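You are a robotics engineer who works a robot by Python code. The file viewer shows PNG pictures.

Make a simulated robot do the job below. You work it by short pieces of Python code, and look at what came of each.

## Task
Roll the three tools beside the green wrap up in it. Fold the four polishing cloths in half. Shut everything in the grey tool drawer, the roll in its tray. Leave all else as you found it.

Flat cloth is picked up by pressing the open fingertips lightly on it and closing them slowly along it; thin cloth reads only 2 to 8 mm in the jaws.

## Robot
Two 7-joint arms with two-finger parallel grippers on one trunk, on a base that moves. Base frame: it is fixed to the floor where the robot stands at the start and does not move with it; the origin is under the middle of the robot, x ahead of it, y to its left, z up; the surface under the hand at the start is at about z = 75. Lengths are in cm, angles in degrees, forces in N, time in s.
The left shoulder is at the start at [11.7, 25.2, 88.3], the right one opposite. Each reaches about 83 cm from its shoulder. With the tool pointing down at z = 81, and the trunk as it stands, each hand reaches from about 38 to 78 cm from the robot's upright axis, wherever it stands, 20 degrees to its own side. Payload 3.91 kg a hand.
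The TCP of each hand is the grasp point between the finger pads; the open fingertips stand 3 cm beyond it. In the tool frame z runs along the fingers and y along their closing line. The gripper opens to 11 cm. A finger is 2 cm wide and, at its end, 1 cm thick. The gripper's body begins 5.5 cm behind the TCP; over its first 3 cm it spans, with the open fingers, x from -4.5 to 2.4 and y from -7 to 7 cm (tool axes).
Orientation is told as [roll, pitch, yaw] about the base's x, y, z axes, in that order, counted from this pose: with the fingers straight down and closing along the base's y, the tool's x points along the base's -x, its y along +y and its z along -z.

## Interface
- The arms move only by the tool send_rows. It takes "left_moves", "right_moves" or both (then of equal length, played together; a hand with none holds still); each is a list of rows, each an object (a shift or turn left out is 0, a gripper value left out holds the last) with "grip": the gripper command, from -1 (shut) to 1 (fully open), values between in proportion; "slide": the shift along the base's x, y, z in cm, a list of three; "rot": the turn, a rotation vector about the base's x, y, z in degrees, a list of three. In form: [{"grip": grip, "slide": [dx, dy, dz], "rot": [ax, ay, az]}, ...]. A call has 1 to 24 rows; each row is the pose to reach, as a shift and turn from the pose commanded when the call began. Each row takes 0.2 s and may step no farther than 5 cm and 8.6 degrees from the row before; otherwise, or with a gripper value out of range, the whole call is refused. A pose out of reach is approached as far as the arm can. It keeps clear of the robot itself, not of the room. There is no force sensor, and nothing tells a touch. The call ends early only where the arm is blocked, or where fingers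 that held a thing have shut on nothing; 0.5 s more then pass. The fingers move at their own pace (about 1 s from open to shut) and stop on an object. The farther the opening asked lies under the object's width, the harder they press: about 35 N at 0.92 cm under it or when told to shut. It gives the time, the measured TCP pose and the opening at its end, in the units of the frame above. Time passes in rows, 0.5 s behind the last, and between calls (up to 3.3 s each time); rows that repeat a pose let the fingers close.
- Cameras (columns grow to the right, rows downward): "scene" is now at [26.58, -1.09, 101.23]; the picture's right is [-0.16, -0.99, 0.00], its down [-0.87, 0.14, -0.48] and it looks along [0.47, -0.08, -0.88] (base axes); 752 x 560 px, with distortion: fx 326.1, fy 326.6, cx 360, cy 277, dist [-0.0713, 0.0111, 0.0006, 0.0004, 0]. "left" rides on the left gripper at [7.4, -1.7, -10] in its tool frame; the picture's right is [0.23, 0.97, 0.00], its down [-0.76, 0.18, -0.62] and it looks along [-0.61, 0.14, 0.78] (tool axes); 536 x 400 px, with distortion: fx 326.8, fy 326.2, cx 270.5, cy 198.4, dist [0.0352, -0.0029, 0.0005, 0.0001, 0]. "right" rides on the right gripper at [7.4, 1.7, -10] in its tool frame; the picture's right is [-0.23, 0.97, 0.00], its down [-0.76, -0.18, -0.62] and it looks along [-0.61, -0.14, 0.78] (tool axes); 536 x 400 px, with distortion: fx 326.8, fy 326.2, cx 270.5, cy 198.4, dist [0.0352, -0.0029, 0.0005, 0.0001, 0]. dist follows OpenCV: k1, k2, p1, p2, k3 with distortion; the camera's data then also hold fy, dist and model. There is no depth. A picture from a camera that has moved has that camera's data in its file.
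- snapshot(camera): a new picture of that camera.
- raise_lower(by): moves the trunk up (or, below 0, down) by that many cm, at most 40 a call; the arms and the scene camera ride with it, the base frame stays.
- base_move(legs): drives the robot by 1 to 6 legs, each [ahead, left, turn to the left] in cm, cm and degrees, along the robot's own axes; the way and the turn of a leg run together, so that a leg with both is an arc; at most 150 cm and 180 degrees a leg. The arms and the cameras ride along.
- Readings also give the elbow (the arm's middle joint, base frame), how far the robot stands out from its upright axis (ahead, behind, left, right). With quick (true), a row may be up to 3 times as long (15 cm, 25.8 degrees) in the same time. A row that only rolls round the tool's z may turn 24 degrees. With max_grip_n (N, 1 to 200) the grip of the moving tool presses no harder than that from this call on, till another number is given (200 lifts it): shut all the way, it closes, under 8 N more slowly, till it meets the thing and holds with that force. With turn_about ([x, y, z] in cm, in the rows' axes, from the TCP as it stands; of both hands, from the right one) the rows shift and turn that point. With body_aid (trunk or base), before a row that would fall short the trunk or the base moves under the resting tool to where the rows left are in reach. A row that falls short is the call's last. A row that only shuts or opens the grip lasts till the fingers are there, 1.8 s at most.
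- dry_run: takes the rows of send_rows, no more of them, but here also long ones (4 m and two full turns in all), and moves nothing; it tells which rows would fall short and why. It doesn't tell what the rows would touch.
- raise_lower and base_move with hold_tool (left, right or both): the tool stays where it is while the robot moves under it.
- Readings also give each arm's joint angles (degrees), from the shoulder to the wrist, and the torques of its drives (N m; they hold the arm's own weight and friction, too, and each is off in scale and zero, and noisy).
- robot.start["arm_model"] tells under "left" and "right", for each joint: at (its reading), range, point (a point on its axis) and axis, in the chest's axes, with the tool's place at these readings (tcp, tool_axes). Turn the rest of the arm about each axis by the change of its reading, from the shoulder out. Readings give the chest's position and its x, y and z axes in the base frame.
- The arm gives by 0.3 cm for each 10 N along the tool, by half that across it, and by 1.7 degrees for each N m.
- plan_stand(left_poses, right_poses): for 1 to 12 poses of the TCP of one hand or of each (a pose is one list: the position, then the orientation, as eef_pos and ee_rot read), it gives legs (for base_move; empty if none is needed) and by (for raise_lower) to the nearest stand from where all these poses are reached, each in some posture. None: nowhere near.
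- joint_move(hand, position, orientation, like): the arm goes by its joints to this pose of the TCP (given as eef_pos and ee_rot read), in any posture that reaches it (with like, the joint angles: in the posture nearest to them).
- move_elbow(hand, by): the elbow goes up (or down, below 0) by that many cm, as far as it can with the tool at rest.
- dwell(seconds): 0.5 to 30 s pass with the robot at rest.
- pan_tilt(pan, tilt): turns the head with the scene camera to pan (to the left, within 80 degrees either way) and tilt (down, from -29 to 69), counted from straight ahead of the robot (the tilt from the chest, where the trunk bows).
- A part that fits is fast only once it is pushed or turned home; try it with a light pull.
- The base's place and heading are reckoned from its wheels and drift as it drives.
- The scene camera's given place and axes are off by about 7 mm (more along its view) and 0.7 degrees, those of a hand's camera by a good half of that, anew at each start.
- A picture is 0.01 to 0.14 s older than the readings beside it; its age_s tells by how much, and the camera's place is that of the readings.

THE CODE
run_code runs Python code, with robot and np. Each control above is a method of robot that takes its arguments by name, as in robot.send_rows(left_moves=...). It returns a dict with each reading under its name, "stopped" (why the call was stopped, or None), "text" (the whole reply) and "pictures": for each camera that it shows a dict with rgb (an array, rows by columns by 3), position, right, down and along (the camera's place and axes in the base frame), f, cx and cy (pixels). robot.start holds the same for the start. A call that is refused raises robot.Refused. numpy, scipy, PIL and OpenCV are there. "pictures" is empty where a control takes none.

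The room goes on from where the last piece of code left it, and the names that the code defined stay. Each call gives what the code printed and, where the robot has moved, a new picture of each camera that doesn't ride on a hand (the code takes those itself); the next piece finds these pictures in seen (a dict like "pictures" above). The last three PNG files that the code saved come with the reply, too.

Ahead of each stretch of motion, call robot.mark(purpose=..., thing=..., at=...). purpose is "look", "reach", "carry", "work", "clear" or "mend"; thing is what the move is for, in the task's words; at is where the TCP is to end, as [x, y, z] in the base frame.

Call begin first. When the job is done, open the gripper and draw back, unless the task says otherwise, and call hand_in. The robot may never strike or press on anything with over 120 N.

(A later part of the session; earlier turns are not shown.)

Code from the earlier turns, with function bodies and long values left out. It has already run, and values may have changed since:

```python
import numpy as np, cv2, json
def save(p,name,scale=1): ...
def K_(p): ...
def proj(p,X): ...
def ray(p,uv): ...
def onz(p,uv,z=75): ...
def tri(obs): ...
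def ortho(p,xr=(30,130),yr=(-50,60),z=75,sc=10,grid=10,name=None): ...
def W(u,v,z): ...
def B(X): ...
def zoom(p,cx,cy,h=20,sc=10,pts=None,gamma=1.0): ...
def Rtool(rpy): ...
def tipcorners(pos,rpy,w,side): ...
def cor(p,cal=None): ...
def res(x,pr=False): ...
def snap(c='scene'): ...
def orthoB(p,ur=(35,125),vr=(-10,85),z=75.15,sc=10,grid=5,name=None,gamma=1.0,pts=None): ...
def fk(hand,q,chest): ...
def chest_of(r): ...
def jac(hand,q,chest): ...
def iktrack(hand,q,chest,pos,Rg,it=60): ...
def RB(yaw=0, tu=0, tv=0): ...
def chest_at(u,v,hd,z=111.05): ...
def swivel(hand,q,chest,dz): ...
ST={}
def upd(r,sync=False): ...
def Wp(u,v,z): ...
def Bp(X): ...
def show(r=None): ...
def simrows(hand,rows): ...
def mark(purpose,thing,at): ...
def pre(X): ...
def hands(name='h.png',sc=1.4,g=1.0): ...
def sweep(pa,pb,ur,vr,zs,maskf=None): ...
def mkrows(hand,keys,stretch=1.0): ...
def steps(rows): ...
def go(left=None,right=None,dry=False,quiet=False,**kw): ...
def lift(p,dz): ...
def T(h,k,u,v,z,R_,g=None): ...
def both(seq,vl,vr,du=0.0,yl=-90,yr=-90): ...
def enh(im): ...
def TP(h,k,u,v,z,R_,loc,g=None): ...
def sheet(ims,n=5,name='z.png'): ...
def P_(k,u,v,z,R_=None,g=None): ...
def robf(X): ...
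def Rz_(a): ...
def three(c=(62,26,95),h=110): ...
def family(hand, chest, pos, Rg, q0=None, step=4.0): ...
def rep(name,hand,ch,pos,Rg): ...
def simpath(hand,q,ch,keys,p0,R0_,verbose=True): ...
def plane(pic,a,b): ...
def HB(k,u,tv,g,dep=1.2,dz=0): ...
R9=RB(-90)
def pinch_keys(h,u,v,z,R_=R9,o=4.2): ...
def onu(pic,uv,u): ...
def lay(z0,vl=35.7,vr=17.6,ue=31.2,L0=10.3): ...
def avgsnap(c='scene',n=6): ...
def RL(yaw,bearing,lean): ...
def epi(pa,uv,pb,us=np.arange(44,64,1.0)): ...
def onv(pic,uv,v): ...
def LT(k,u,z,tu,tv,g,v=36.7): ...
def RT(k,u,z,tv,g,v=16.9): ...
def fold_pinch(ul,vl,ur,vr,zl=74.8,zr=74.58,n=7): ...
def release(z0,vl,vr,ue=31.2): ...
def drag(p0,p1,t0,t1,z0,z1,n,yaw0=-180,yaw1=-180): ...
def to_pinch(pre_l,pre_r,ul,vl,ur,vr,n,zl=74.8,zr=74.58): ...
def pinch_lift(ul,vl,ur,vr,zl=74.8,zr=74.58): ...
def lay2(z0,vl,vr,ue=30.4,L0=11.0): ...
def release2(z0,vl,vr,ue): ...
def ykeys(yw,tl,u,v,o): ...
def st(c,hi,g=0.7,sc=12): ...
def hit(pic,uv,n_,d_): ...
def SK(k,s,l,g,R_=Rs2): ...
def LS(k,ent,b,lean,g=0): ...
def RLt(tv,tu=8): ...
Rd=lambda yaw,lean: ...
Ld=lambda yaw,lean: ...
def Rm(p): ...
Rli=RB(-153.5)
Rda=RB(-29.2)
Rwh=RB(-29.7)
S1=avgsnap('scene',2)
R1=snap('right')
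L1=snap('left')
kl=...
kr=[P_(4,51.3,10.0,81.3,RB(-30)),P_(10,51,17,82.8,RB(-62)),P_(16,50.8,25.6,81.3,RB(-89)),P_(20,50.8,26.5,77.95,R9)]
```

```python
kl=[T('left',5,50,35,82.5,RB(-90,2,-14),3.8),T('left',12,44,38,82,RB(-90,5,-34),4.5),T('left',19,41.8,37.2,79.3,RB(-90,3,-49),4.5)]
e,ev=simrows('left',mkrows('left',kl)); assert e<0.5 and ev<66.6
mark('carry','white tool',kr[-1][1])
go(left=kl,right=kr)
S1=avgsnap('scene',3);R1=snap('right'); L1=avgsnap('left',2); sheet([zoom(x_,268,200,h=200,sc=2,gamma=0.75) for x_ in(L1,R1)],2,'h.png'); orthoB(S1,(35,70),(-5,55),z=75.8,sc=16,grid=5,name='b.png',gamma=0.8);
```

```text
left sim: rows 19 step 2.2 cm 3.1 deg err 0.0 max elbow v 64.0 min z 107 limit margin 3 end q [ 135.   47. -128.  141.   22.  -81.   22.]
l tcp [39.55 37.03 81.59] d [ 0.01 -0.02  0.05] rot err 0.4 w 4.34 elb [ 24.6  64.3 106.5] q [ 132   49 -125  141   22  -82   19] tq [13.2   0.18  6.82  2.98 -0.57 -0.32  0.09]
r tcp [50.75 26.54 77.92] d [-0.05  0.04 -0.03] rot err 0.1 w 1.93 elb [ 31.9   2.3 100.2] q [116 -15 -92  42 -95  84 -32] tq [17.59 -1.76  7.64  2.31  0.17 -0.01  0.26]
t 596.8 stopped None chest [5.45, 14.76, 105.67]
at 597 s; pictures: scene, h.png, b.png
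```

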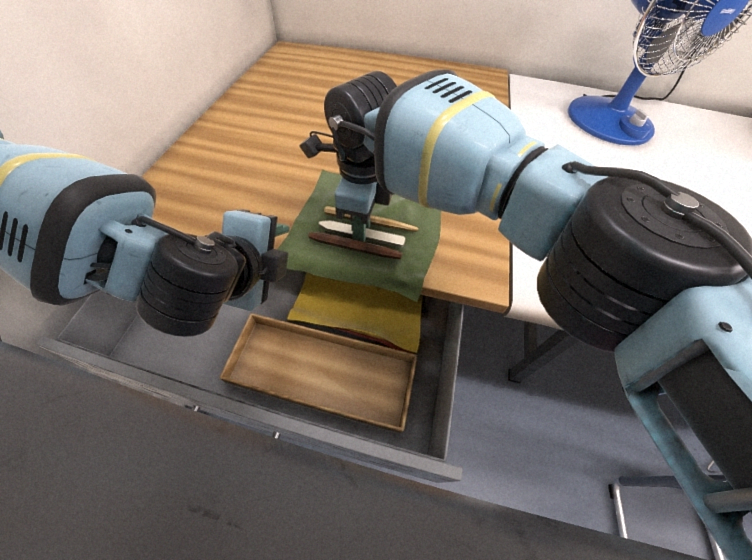

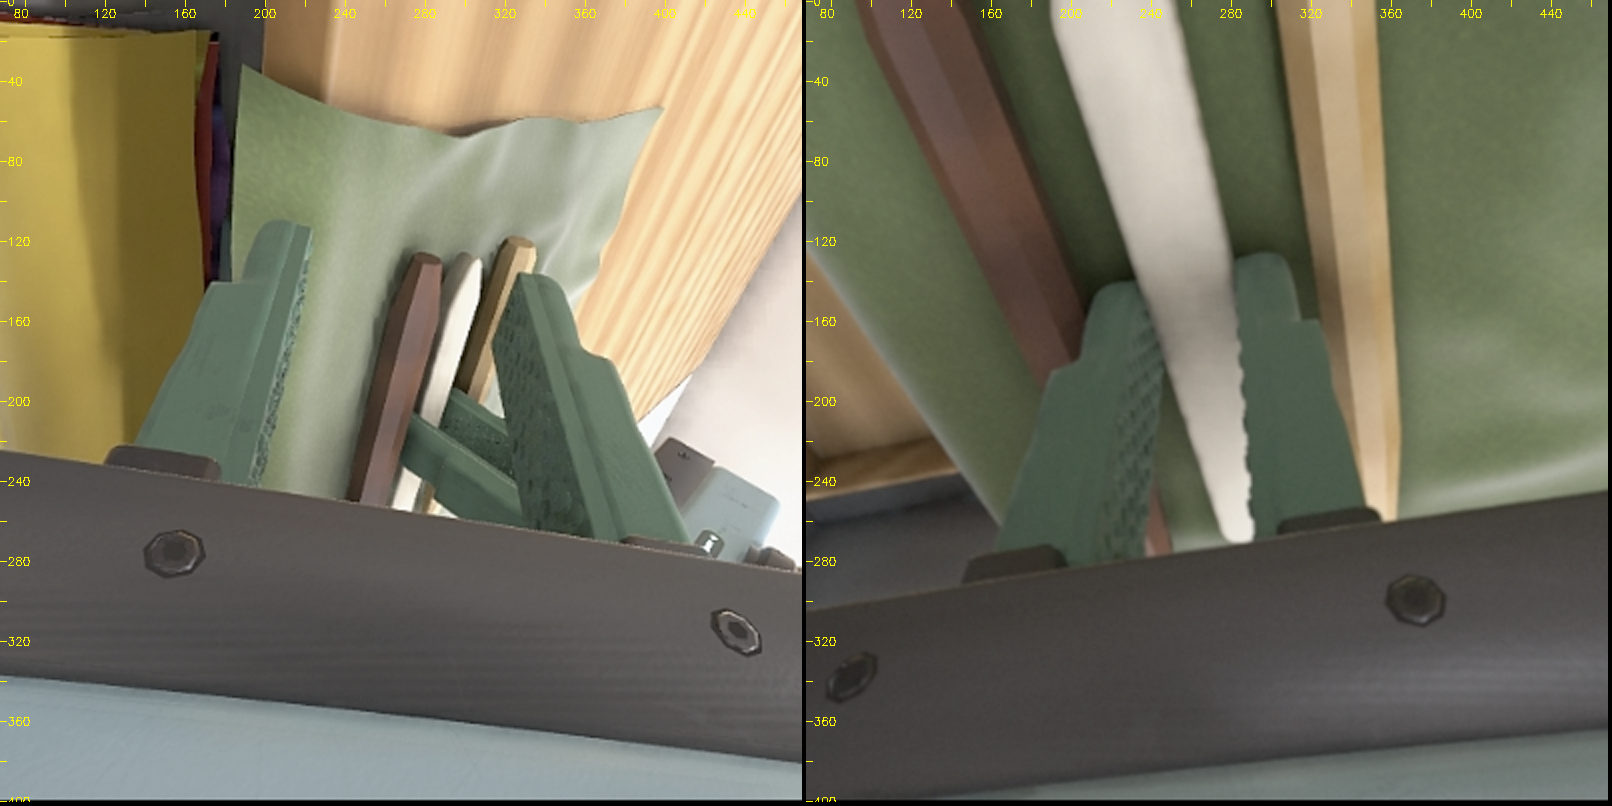

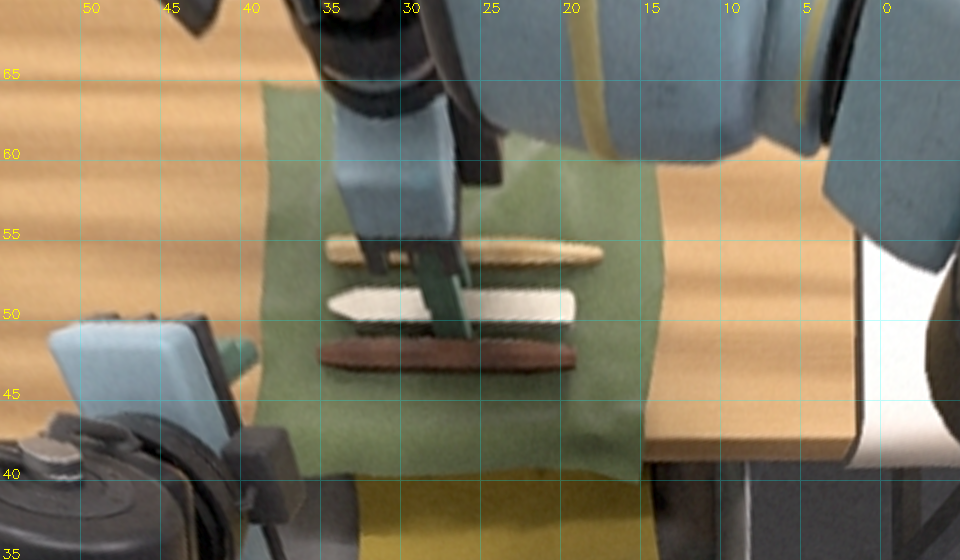

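```python
kr=[P_(2,50.8,26.5,77.95,R9,2.45),P_(5,50.8,26.5,80.3,R9,2.6),P_(9,50.8,26.5,80.2,R9,9.6),P_(12,50.8,26.5,78.1,R9,9.6)]
mark('reach','three tools',kr[-1][1])
go(right=kr,quiet=True)
R1=snap('right'); L1=snap('left')
mark('work','three tools',Wp(50.8,26.5,78.1))
go(right=[P_(8,50.8,26.5,78.1,R9,5.1),P_(9,50.8,26.5,78.1,R9,5.1)],max_grip_n=8)
S1=avgsnap('scene',3);R2=snap('right'); L2=avgsnap('left',2); sheet([zoom(x_,268,200,h=200,sc=1.5,gamma=0.75) for x_ in(L1,R1,L2,R2)],2,'h.png'); orthoB(S1,(35,70),(-5,55),z=75.8,sc=16,grid=5,name='b.png',gamma=0.8);
```

```text
l tcp [39.55 37.03 81.6 ] d [ 0.01 -0.02  0.06] rot err 0.4 w 4.34 elb [ 24.6  64.3 106.5] q [ 132   49 -125  141   22  -82   19] tq [13.04 -0.43  6.74  3.13 -0.63 -0.39  0.1 ]
r tcp [50.79 26.5  78.07] d [-0.01  0.   -0.03] rot err 0.1 w 5.15 elb [ 31.9   2.4 100.3] q [116 -16 -92  42 -95  84 -32] tq [17.14 -2.42  8.14  1.54  0.22 -0.03  0.15]
t 603.2 stopped None chest [5.44, 14.76, 105.67]
at 603 s; pictures: scene, h.png, b.png
```

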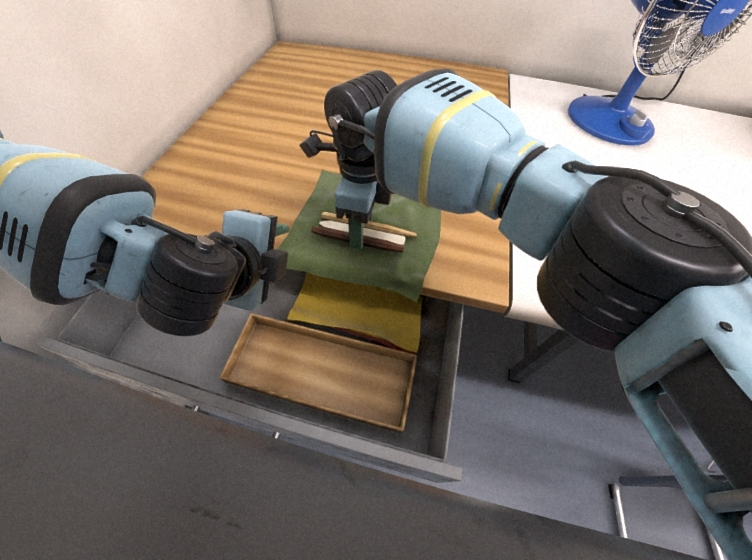

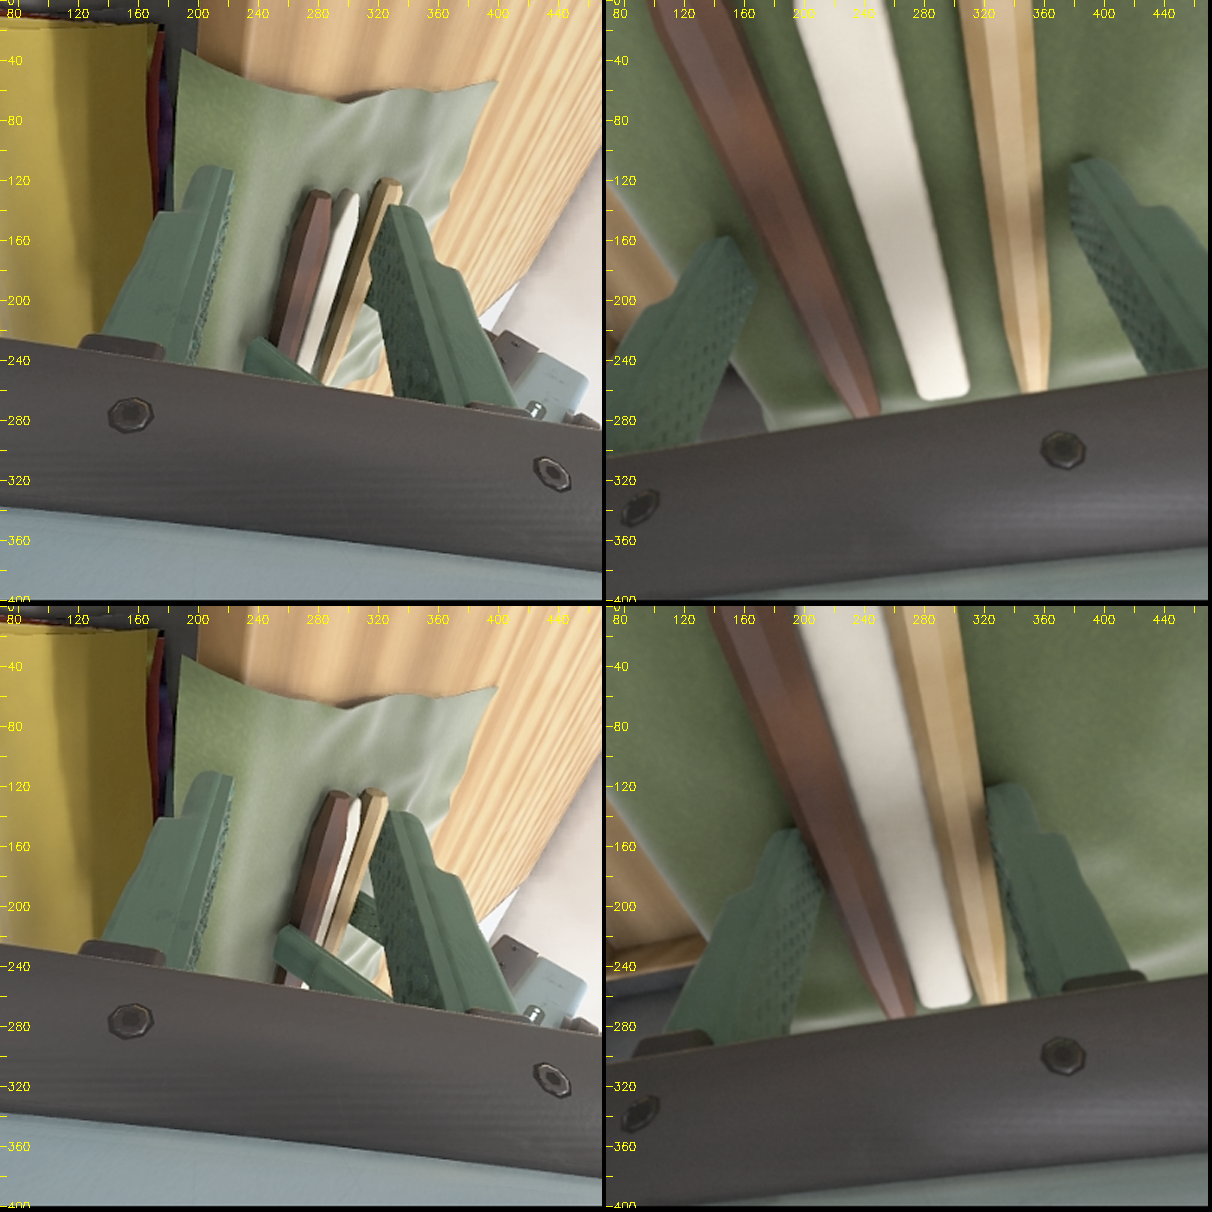

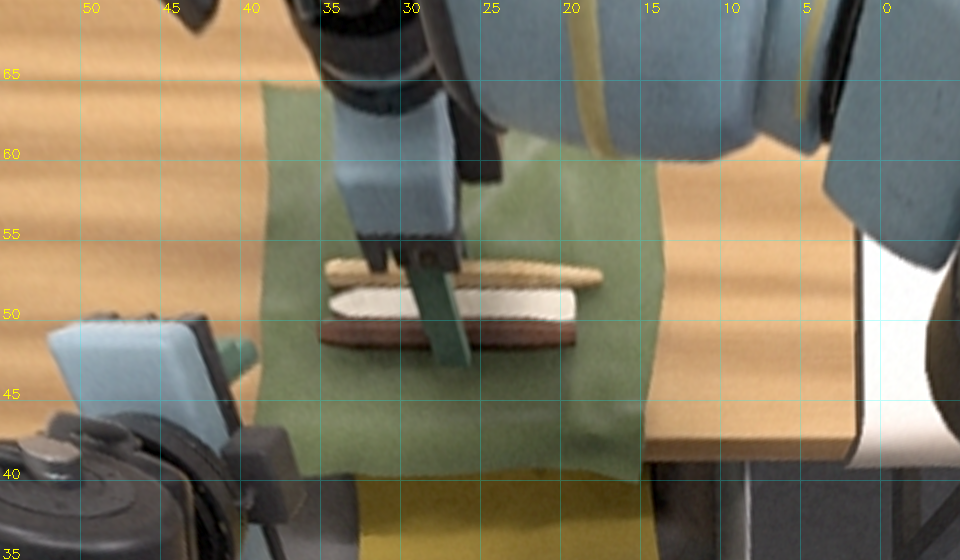

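```python
kr=[P_(2,50.8,26.5,78.1,R9,6.3),P_(5,50.6,26.0,81.8,RB(-90,0,-2),6.3),T('right',11,45,19.5,82,RB(-90,0,-28),5),T('right',17,41.6,16.8,79.3,RB(-90,0,-50),4.5)]
simrows('right',mkrows('right',kr))
mark('reach','green wrap',kr[-1][1])
go(right=kr)
S1=avgsnap('scene',5);R1=avgsnap('right',2); L1=avgsnap('left',2)
sheet([zoom(x_,230,130,h=130,sc=3,gamma=0.75) for x_ in(L1,R1)],2,'h.png'); save(enh(zoom(S1,*proj(S1,Wp(44,27,75))[0],h=85,sc=5,gamma=0.8)),'s.png')
```

```text
right sim: rows 17 step 2.1 cm 5.4 deg err 0.0 max elbow v 2.3 min z 100 limit margin 8 end q [ 125.    6. -113.  120. -144.   95.   32.]
l tcp [39.54 37.02 81.61] d [-0.   -0.02  0.07] rot err 0.4 w 4.34 elb [ 24.6  64.4 106.4] q [ 132   49 -125  141   22  -82   19] tq [13.19 -0.91  6.81  3.06 -0.63 -0.39  0.09]
r tcp [39.3  16.82 80.79] d [-0.    0.02  0.03] rot err 0.3 w 4.54 elb [ 34.4 -10.8 103.1] q [ 123    7 -111  120 -146   96   30] tq [13.28 -1.3  11.04  1.66 -0.42  0.46  0.18]
t 607.4 stopped None chest [5.48, 14.76, 105.59]
at 607 s; pictures: scene, h.png, s.png
```

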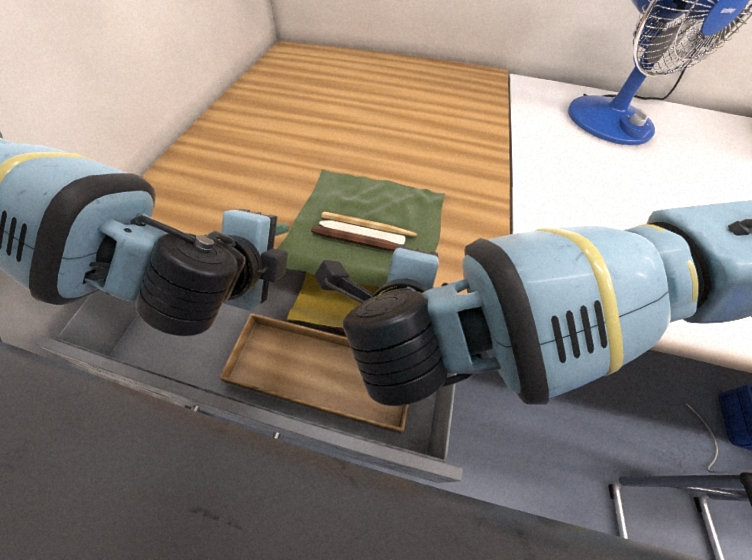

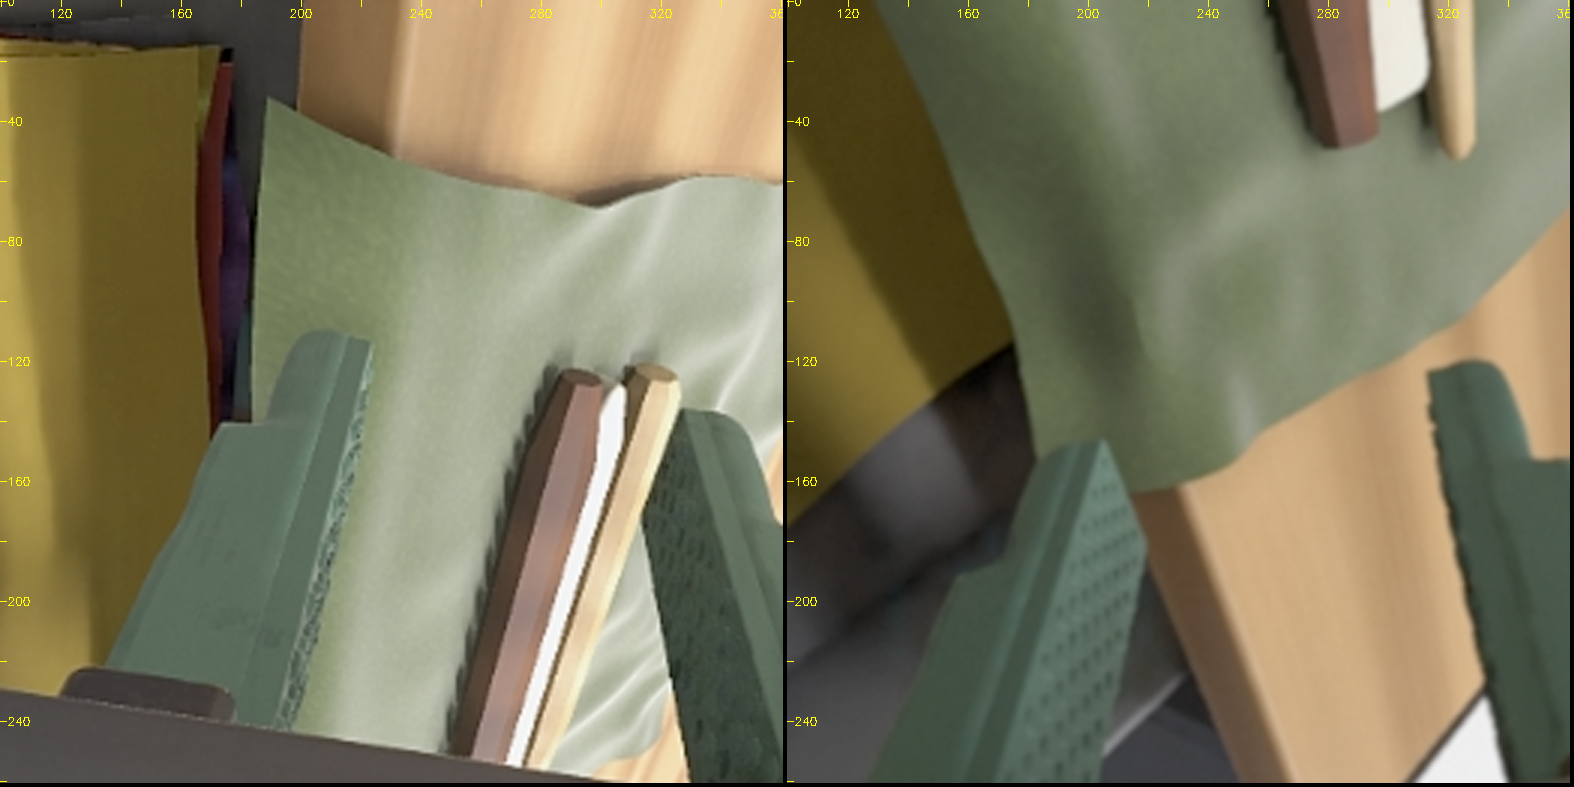

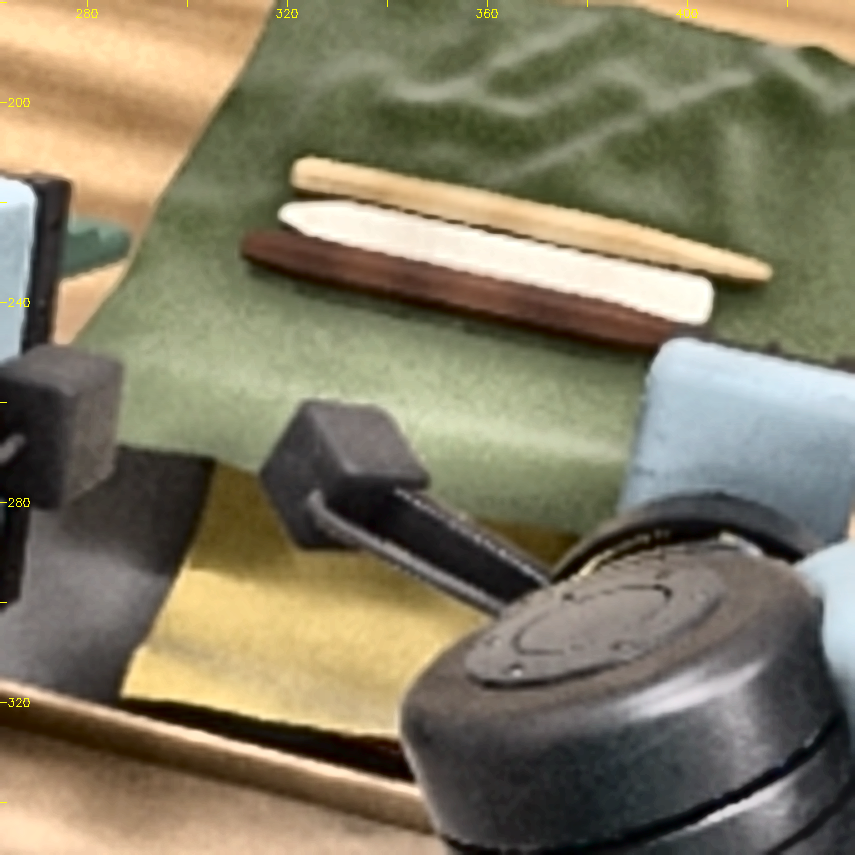

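```python
sp=lambda u,v: proj(S1,Wp(u,v,75.2))[0]
X,e=tri([(L1,(189,32)),(S1,sp(40.7,39.55))]); print('left corner',Bp(X),e)
Rq=lift(R1,0.5)
print('cams',Bp(L1['position']),Bp(Rq['position']))
# right edge points: intersect hand-camera edge with scene rays
edgeR=np.array([(182,150),(178,125),(172,100),(163,80),(152,50),(143,25),(131,0)],float)
for (u,v) in [(40.45,16),(40.6,17),(40.85,19),(40.95,21)]:
    o=S1['position']; d=Wp(u,v,75.2)-o
    best=None
    for z in np.arange(71,76,0.05):
        X=o+d*(z-o[2])/d[2]; q=proj(Rq,X)[0]; xe=np.interp(q[1],edgeR[::-1,1],edgeR[::-1,0])
        if best is None or abs(xe-q[0])<best[0]: best=(abs(xe-q[0]),Bp(X),q)
    print(np.round(best[1],2),np.round(best[2]),round(best[0],1))
print('slab top L',[Bp(onz(L1,p,75)[0]) for p in[(233,10),(231,48)]],'bottom',[onu(L1,p,42.95) for p in[(200,10),(199,33)]])
print('slab top R',[Bp(onz(Rq,p,75)[0]) for p in[(233,168),(268,256)]],'bottom',[onu(Rq,p,42.95) for p in[(222,190),(250,256)]])
```

```text
left corner [41.41 40.14 74.09] [array([-0.6,  0. ]), array([ 0. , -0.2])]
cams [30.92 43.38 87.01] [33.33 23.72 88.96]
[42.98 15.88 71.  ] [183. 130.] 4.0
[43.15 16.97 71.  ] [178. 113.] 2.8
[41.13 19.02 74.75] [173. 100.] 0.8
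[40.49 20.93 75.95] [158.  64.] 0.4
slab top L [array([43.05, 41.36, 75.  ]), array([43.27, 39.76, 75.  ])] bottom [array([42.95, 40.84, 72.92]), array([42.95, 39.85, 73.  ])]
slab top R [array([42.86, 14.04, 75.  ]), array([43.11,  5.92, 75.  ])] bottom [array([42.95, 11.6 , 72.72]), array([42.95,  4.91, 72.88])]
at 607 s; pictures: none, as the robot has not moved
```

```python
def LF(h,k,u,v,z,tv,o,tu=0): return TP(h,k,u,v,z,RB(-90,tu,tv),(0,-o/2,3),o)
kl=[LF('left',4,40.2,37.3,74.6,-52,4.5,1),LF('left',7,40.5,37.3,72.7,-55,4.5),LF('left',10,42.3,37.3,72.5,-57,4.5),LF('left',13,42.6,37.3,74.0,-57,4.0),LF('left',15,42.6,37.3,74.9,-57,3.2)]
kr=[LF('right',4,39.7,16.7,74.3,-53,4.6),LF('right',7,40.2,16.7,72.2,-55,4.8),LF('right',10,42.3,16.7,72.0,-57,4.8),LF('right',13,42.55,16.7,73.8,-57,4.0),LF('right',15,42.55,16.7,74.9,-57,3.2)]
go(left=kl,right=kr,dry=True)
```

```text
left sim: rows 15 step 0.9 cm 1.1 deg err 0.0 max elbow v 64.6 min z 102 limit margin 3 end q [ 125.   49. -129.  137.    3.  -80.   24.]
right sim: rows 15 step 0.9 cm 0.8 deg err 0.0 max elbow v -9.0 min z 100 limit margin 6 end q [ 120.    5. -119.  116. -156.   96.   34.]
dry: every row is in reach
at 607 s; pictures: scene
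```

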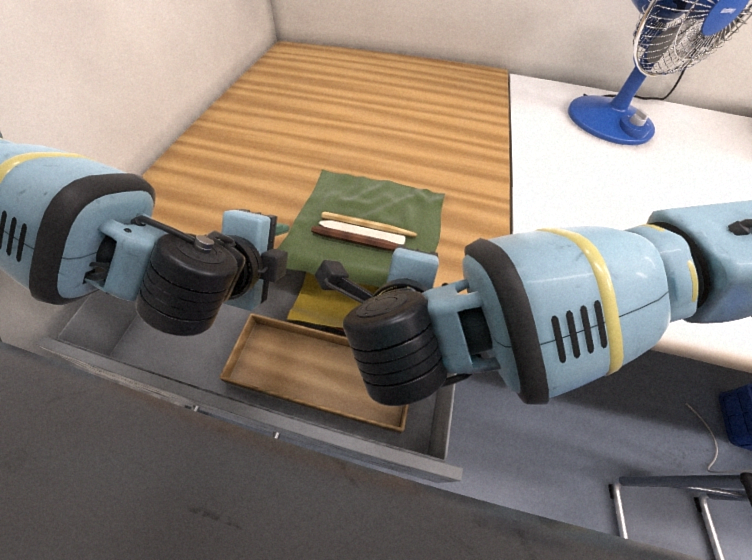

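```python
mark('reach','green wrap',kl[-1][1])
go(left=kl[:3],right=kr[:3])
R1=avgsnap('right',2); L1=avgsnap('left',2)
sheet([zoom(x_,250,140,h=110,sc=3.5,gamma=0.75) for x_ in(L1,R1)],2,'h.png')
```

```text
l tcp [41.04 37.27 76.37] d [ 0.03 -0.03  0.08] rot err 0.2 w 4.34 elb [23.2 65.3 99.5] q [ 114   51 -121  134   -1  -80   19] tq [12.91  1.77  6.45  4.76 -0.81 -0.37  0.1 ]
r tcp [41.15 16.74 75.18] d [0.06 0.04 0.  ] rot err 0.1 w 4.82 elb [ 34.1  -8.5 100.9] q [ 120    3 -123  113 -157   94   37] tq [13.56 -1.26 10.    2.46 -0.58  0.57  0.24]
t 609.9 stopped None chest [5.46, 14.74, 105.74]
at 610 s; pictures: scene, h.png
```

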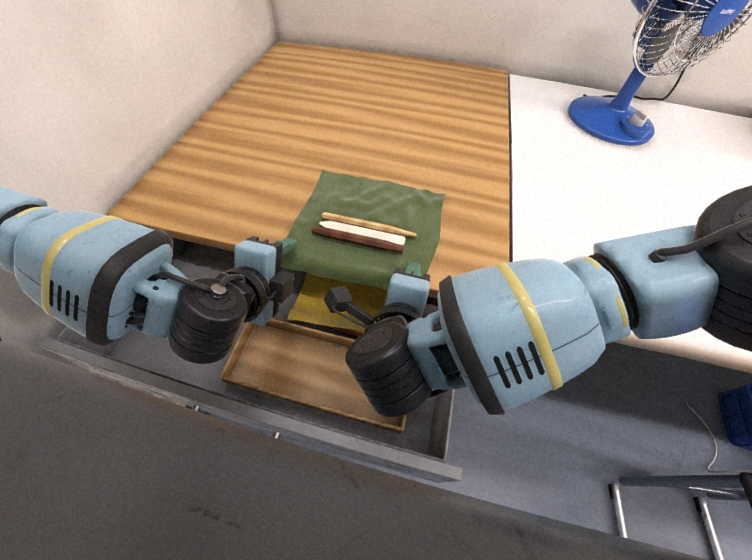

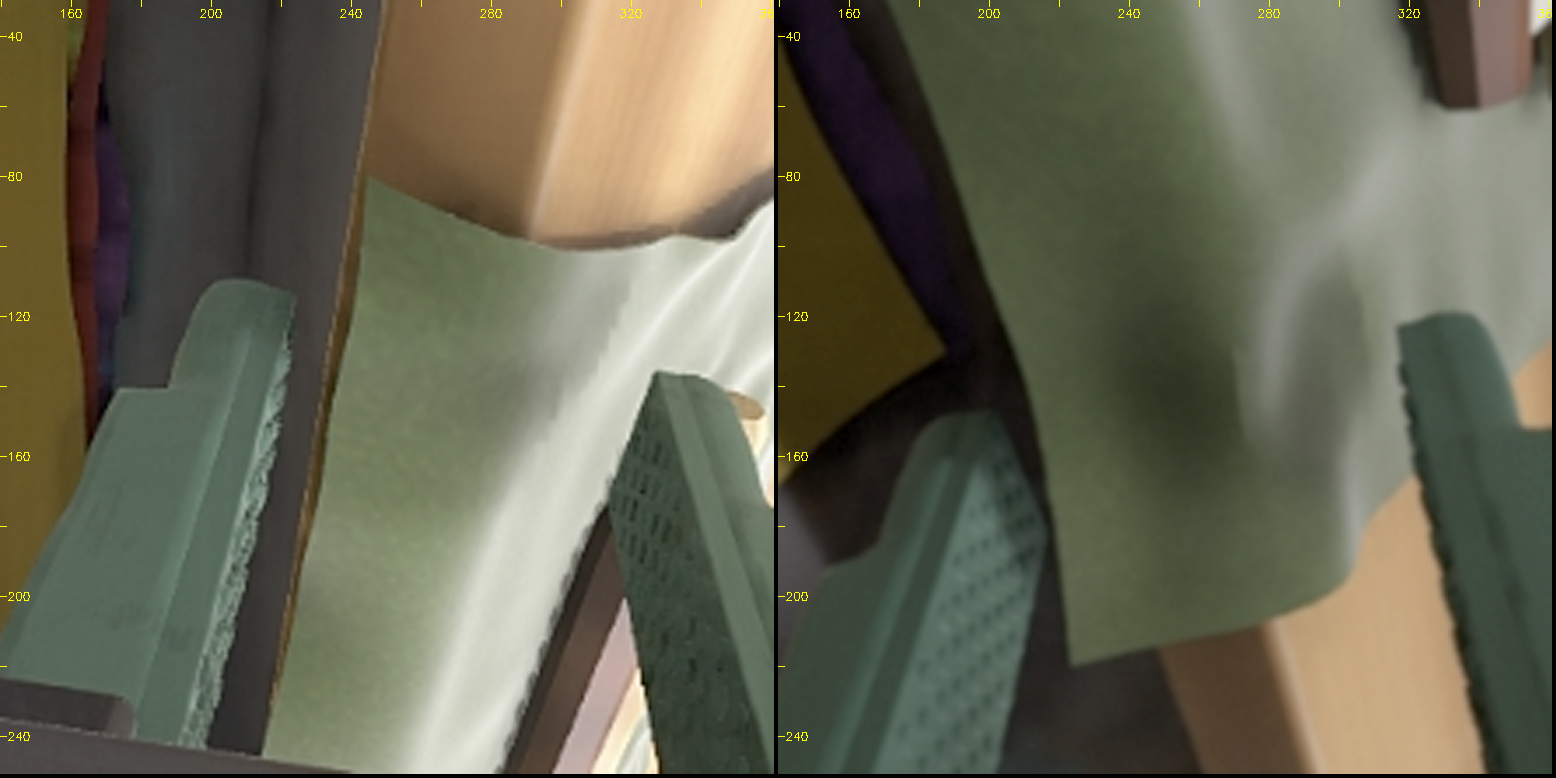

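```python
kl=[LF('left',3,42.55,37.3,73.9,-57,4.0),LF('left',5,42.6,37.3,74.8,-57,3.0),LF('left',9,42.6,37.3,75.15,-57,0.9),LF('left',11,42.6,37.3,75.25,-57,0),LF('left',13,42.6,37.3,75.25,-57,0)]
kr=[LF('right',3,42.5,16.7,73.7,-57,4.0),LF('right',5,42.55,16.7,74.8,-57,3.0),LF('right',9,42.55,16.7,75.15,-57,0.9),LF('right',11,42.55,16.7,75.25,-57,0),LF('right',13,42.55,16.7,75.25,-57,0)]
go(left=kl,right=kr,max_grip_n=25)
R1=avgsnap('right',2); L1=avgsnap('left',2)
sheet([zoom(x_,260,140,h=110,sc=3.5,gamma=0.75) for x_ in(L1,R1)],2,'h.png')
```

```text
l tcp [40.09 37.31 77.28] d [0.   0.01 0.13] rot err 0.5 w 0.17 elb [22.7 65.7 99.6] q [ 114   52 -120  137   -2  -81   19] tq [10.87  1.06  5.58  4.28 -0.22 -0.38  0.11]
r tcp [40.03 16.69 76.46] d [-0.   -0.01  0.05] rot err 0.3 w 0.17 elb [ 34.2  -8.5 101.4] q [ 120    3 -122  116 -156   96   38] tq [12.35 -1.73  9.32  2.59 -0.06  0.26  0.22]
t 613.0 stopped None chest [5.44, 14.75, 105.74]
at 613 s; pictures: scene, h.png
```

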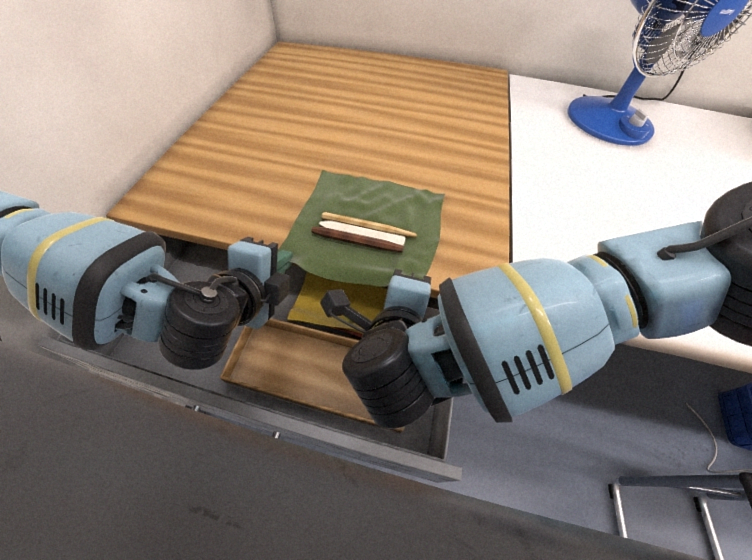

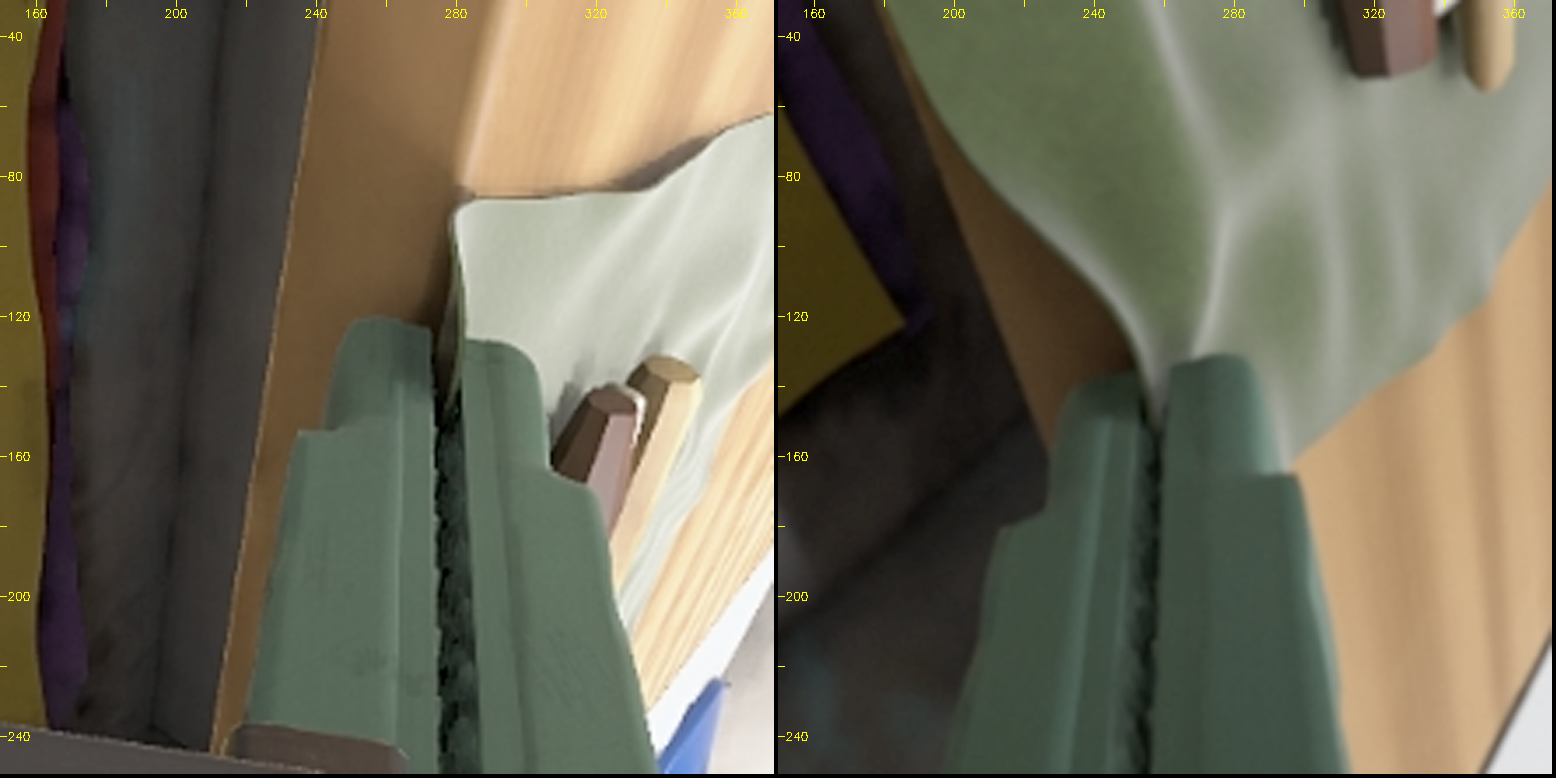

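```python
arc=[(3,43.4,77.7,-52,0.1),(6,45.4,80.0,-36,0.25),(9,48.1,80.8,-17,0.5),(12,50.6,80.2,2,0.75),(15,52.3,78.8,16,1.0)]
kl=[T('left',k,u,37.3+0.15*min(1,2*f),z,RB(-90,-6*f,tv)) for k,u,z,tv,f in arc]
kr=[T('right',k,u,16.7-0.15*min(1,2*f),z,RB(-90,9*f,tv)) for k,u,z,tv,f in arc]
go(left=kl,right=kr,dry=True)
simrows('right',mkrows('right',kr+[T('right',18,53.1,16.55,77.6,RB(-90,10,20))]))
simrows('left',mkrows('left',kl+[T('left',18,53.1,37.45,77.6,RB(-90,-6,20))]))
```

```text
left sim: rows 15 step 1.4 cm 6.6 deg err 0.0 max elbow v 66.4 min z 100 limit margin 6 end q [ 127.   28. -107.   63.  114.  -88.  -57.]
right sim: rows 15 step 1.4 cm 6.6 deg err 0.0 max elbow v -5.8 min z 102 limit margin 9 end q [119.  -1. -92.  42. -74.  91. -46.]
dry: every row is in reach
right sim: rows 18 step 1.4 cm 6.6 deg err 0.0 max elbow v -1.0 min z 101 limit margin 9 end q [117. -10. -92.  22. -73.  95. -56.]
left sim: rows 18 step 1.4 cm 6.6 deg err 0.0 max elbow v 66.4 min z 100 limit margin 6 end q [ 124.   23. -107.   53.  116.  -92.  -62.]
at 613 s; pictures: scene
```

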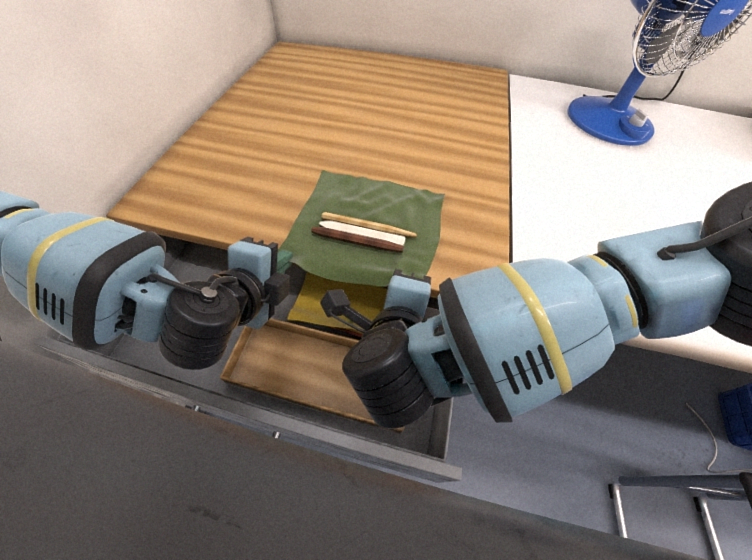

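```python
mark('work','green wrap',kl[-1][1])
go(left=kl,right=kr)
S1=avgsnap('scene',4);R1=avgsnap('right',2); L1=avgsnap('left',2)
sheet([zoom(x_,260,150,h=150,sc=2.6,gamma=0.75) for x_ in(L1,R1)],2,'h.png'); save(enh(zoom(S1,*proj(S1,Wp(51,27,76))[0],h=85,sc=5,gamma=0.8)),'s.png')
```

```text
l tcp [53.07 37.67 81.94] d [-0.05 -0.09  0.  ] rot err 0.3 w 0.17 elb [ 31.6  54.1 105.7] q [ 127   28 -106   64  113  -88  -56] tq [20.87  0.99  7.9   0.25  0.23 -0.21  0.07]
r tcp [53.15 16.14 81.25] d [0.03 0.06 0.07] rot err 0.2 w 0.17 elb [ 34.1  -5.7 101.7] q [118  -1 -91  42 -75  91 -46] tq [18.5  -0.97  7.94  2.09  0.56  0.17  0.22]
t 616.4 stopped None chest [5.45, 14.74, 105.69]
at 617 s; pictures: scene, h.png, s.png
```

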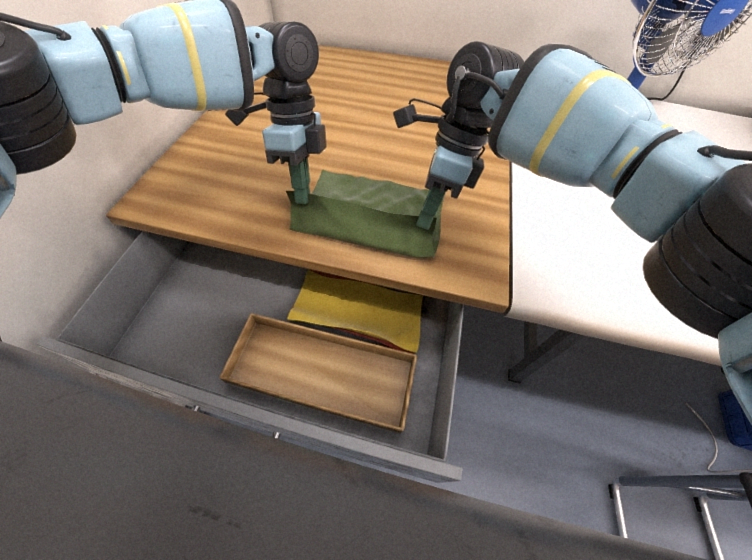

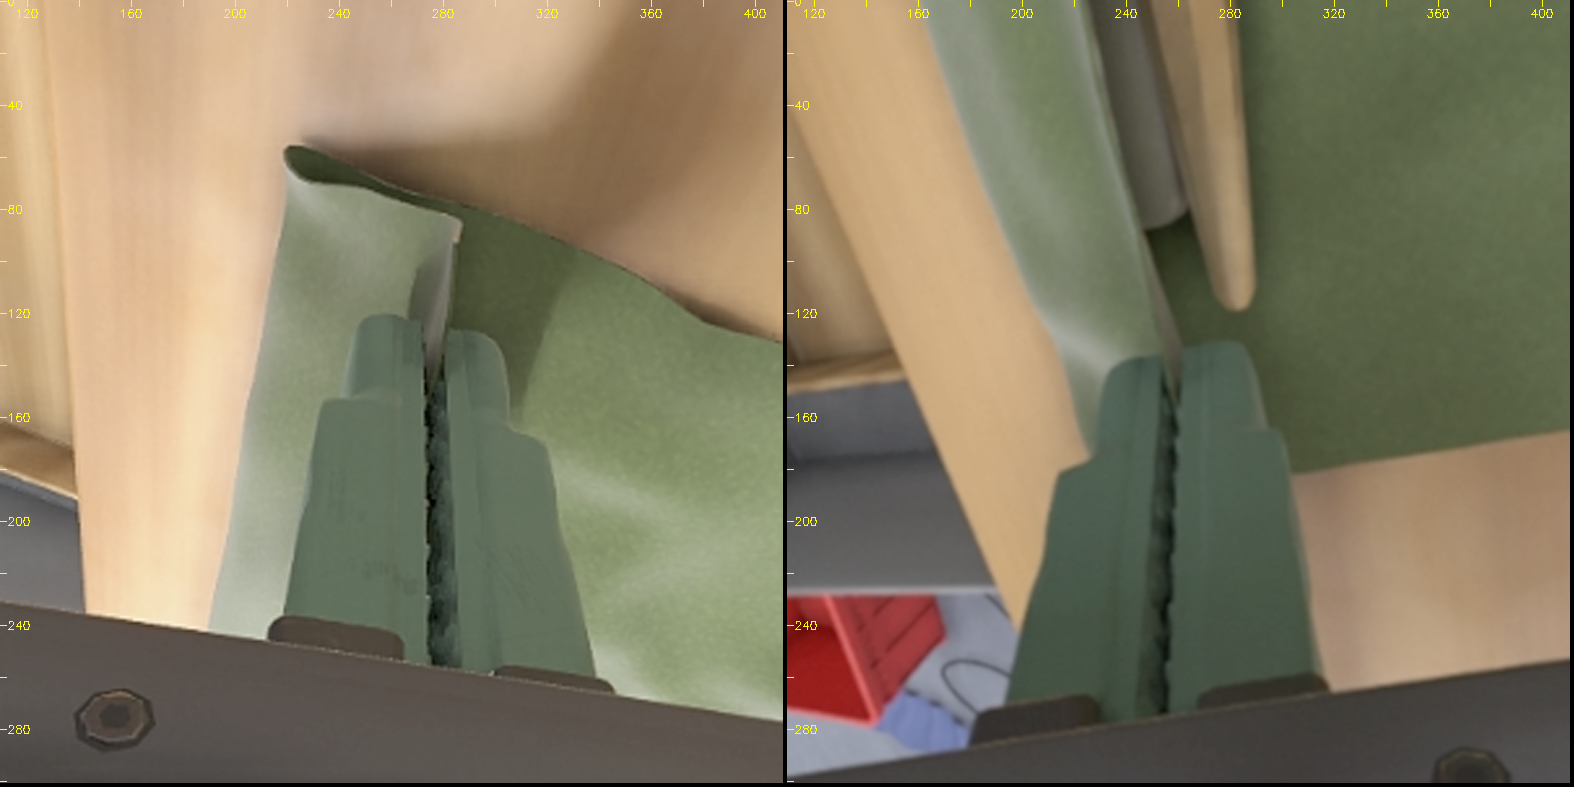

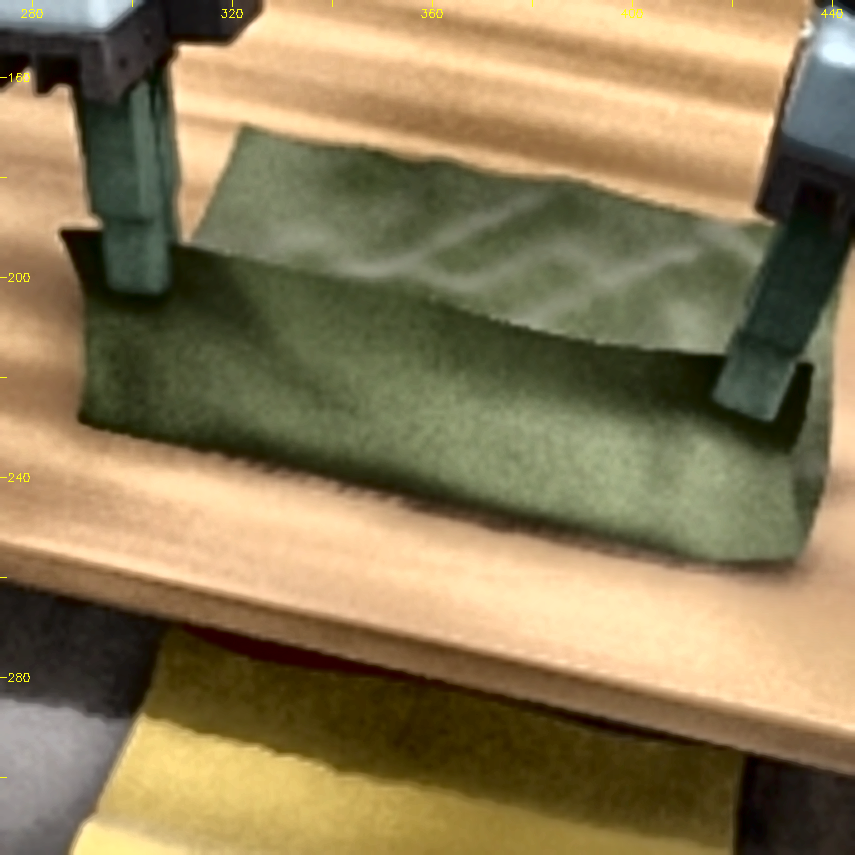

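```python
def NF(h,k,u,v,z,tv,o,tu=0): return TP(h,k,u,v,z,RB(-90,tu,tv),(0,-o/2,3),o)
kl=[NF('left',4,53.7,37.45,77.5,19,0,-6)]
kr=[NF('right',4,53.6,16.55,77.5,16,0,10)]
kl2=[NF('left',3,54.0,37.45,77.3,16,2.2,-5),NF('left',6,55.2,37.4,76.7,10,3.0,-3),NF('left',9,56.6,37.3,76.5,4,3.4,-2),NF('left',13,57.6,37.0,79.5,-3,4.2,0)]
kr2=[NF('right',3,53.9,16.55,77.3,12,2.2,10),NF('right',6,55.1,16.6,76.7,5,3.0,9),NF('right',9,56.4,16.6,76.5,0,3.4,8),NF('right',13,57.0,16.8,79.5,-5,4.2,5)]
for h,a,b in(('left',kl,kl2),('right',kr,kr2)): simrows(h,mkrows(h,a+[(k+4,p,R_,g) for k,p,R_,g in b]))
mark('work','green wrap',kl[-1][1])
go(left=kl,right=kr)
S1=avgsnap('scene',4);R1=avgsnap('right',2); L1=avgsnap('left',2)
sheet([zoom(x_,260,150,h=150,sc=2.6,gamma=0.75) for x_ in(L1,R1)],2,'h.png'); save(enh(zoom(S1,*proj(S1,Wp(51,27,76))[0],h=85,sc=5,gamma=0.8)),'s.png')
```

```text
left sim: rows 17 step 1.1 cm 2.3 deg err 0.0 max elbow v 53.6 min z 104 limit margin 23 end q [ 130.   25. -109.   63.  101.  -76.  -54.]
right sim: rows 17 step 1.1 cm 2.6 deg err 0.0 max elbow v -3.5 min z 101 limit margin 18 end q [122.  -2. -96.  45. -86.  78. -43.]
l tcp [54.62 37.78 80.63] d [-0.05  0.01  0.04] rot err 0.2 w 0.17 elb [ 32.7  51.2 104.2] q [ 124   23 -106   52  114  -92  -62] tq [21.15  0.13  6.61  0.18  0.17 -0.45  0.1 ]
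r tcp [54.4  16.11 79.88] d [-0.01  0.08  0.01] rot err 0.2 w 0.17 elb [ 33.7  -3.5 101. ] q [117  -5 -91  32 -75  91 -52] tq [19.43 -1.23  6.79  1.9   0.48  0.02  0.2 ]
t 617.9 stopped None chest [5.46, 14.76, 105.69]
at 618 s; pictures: scene, h.png, s.png
```

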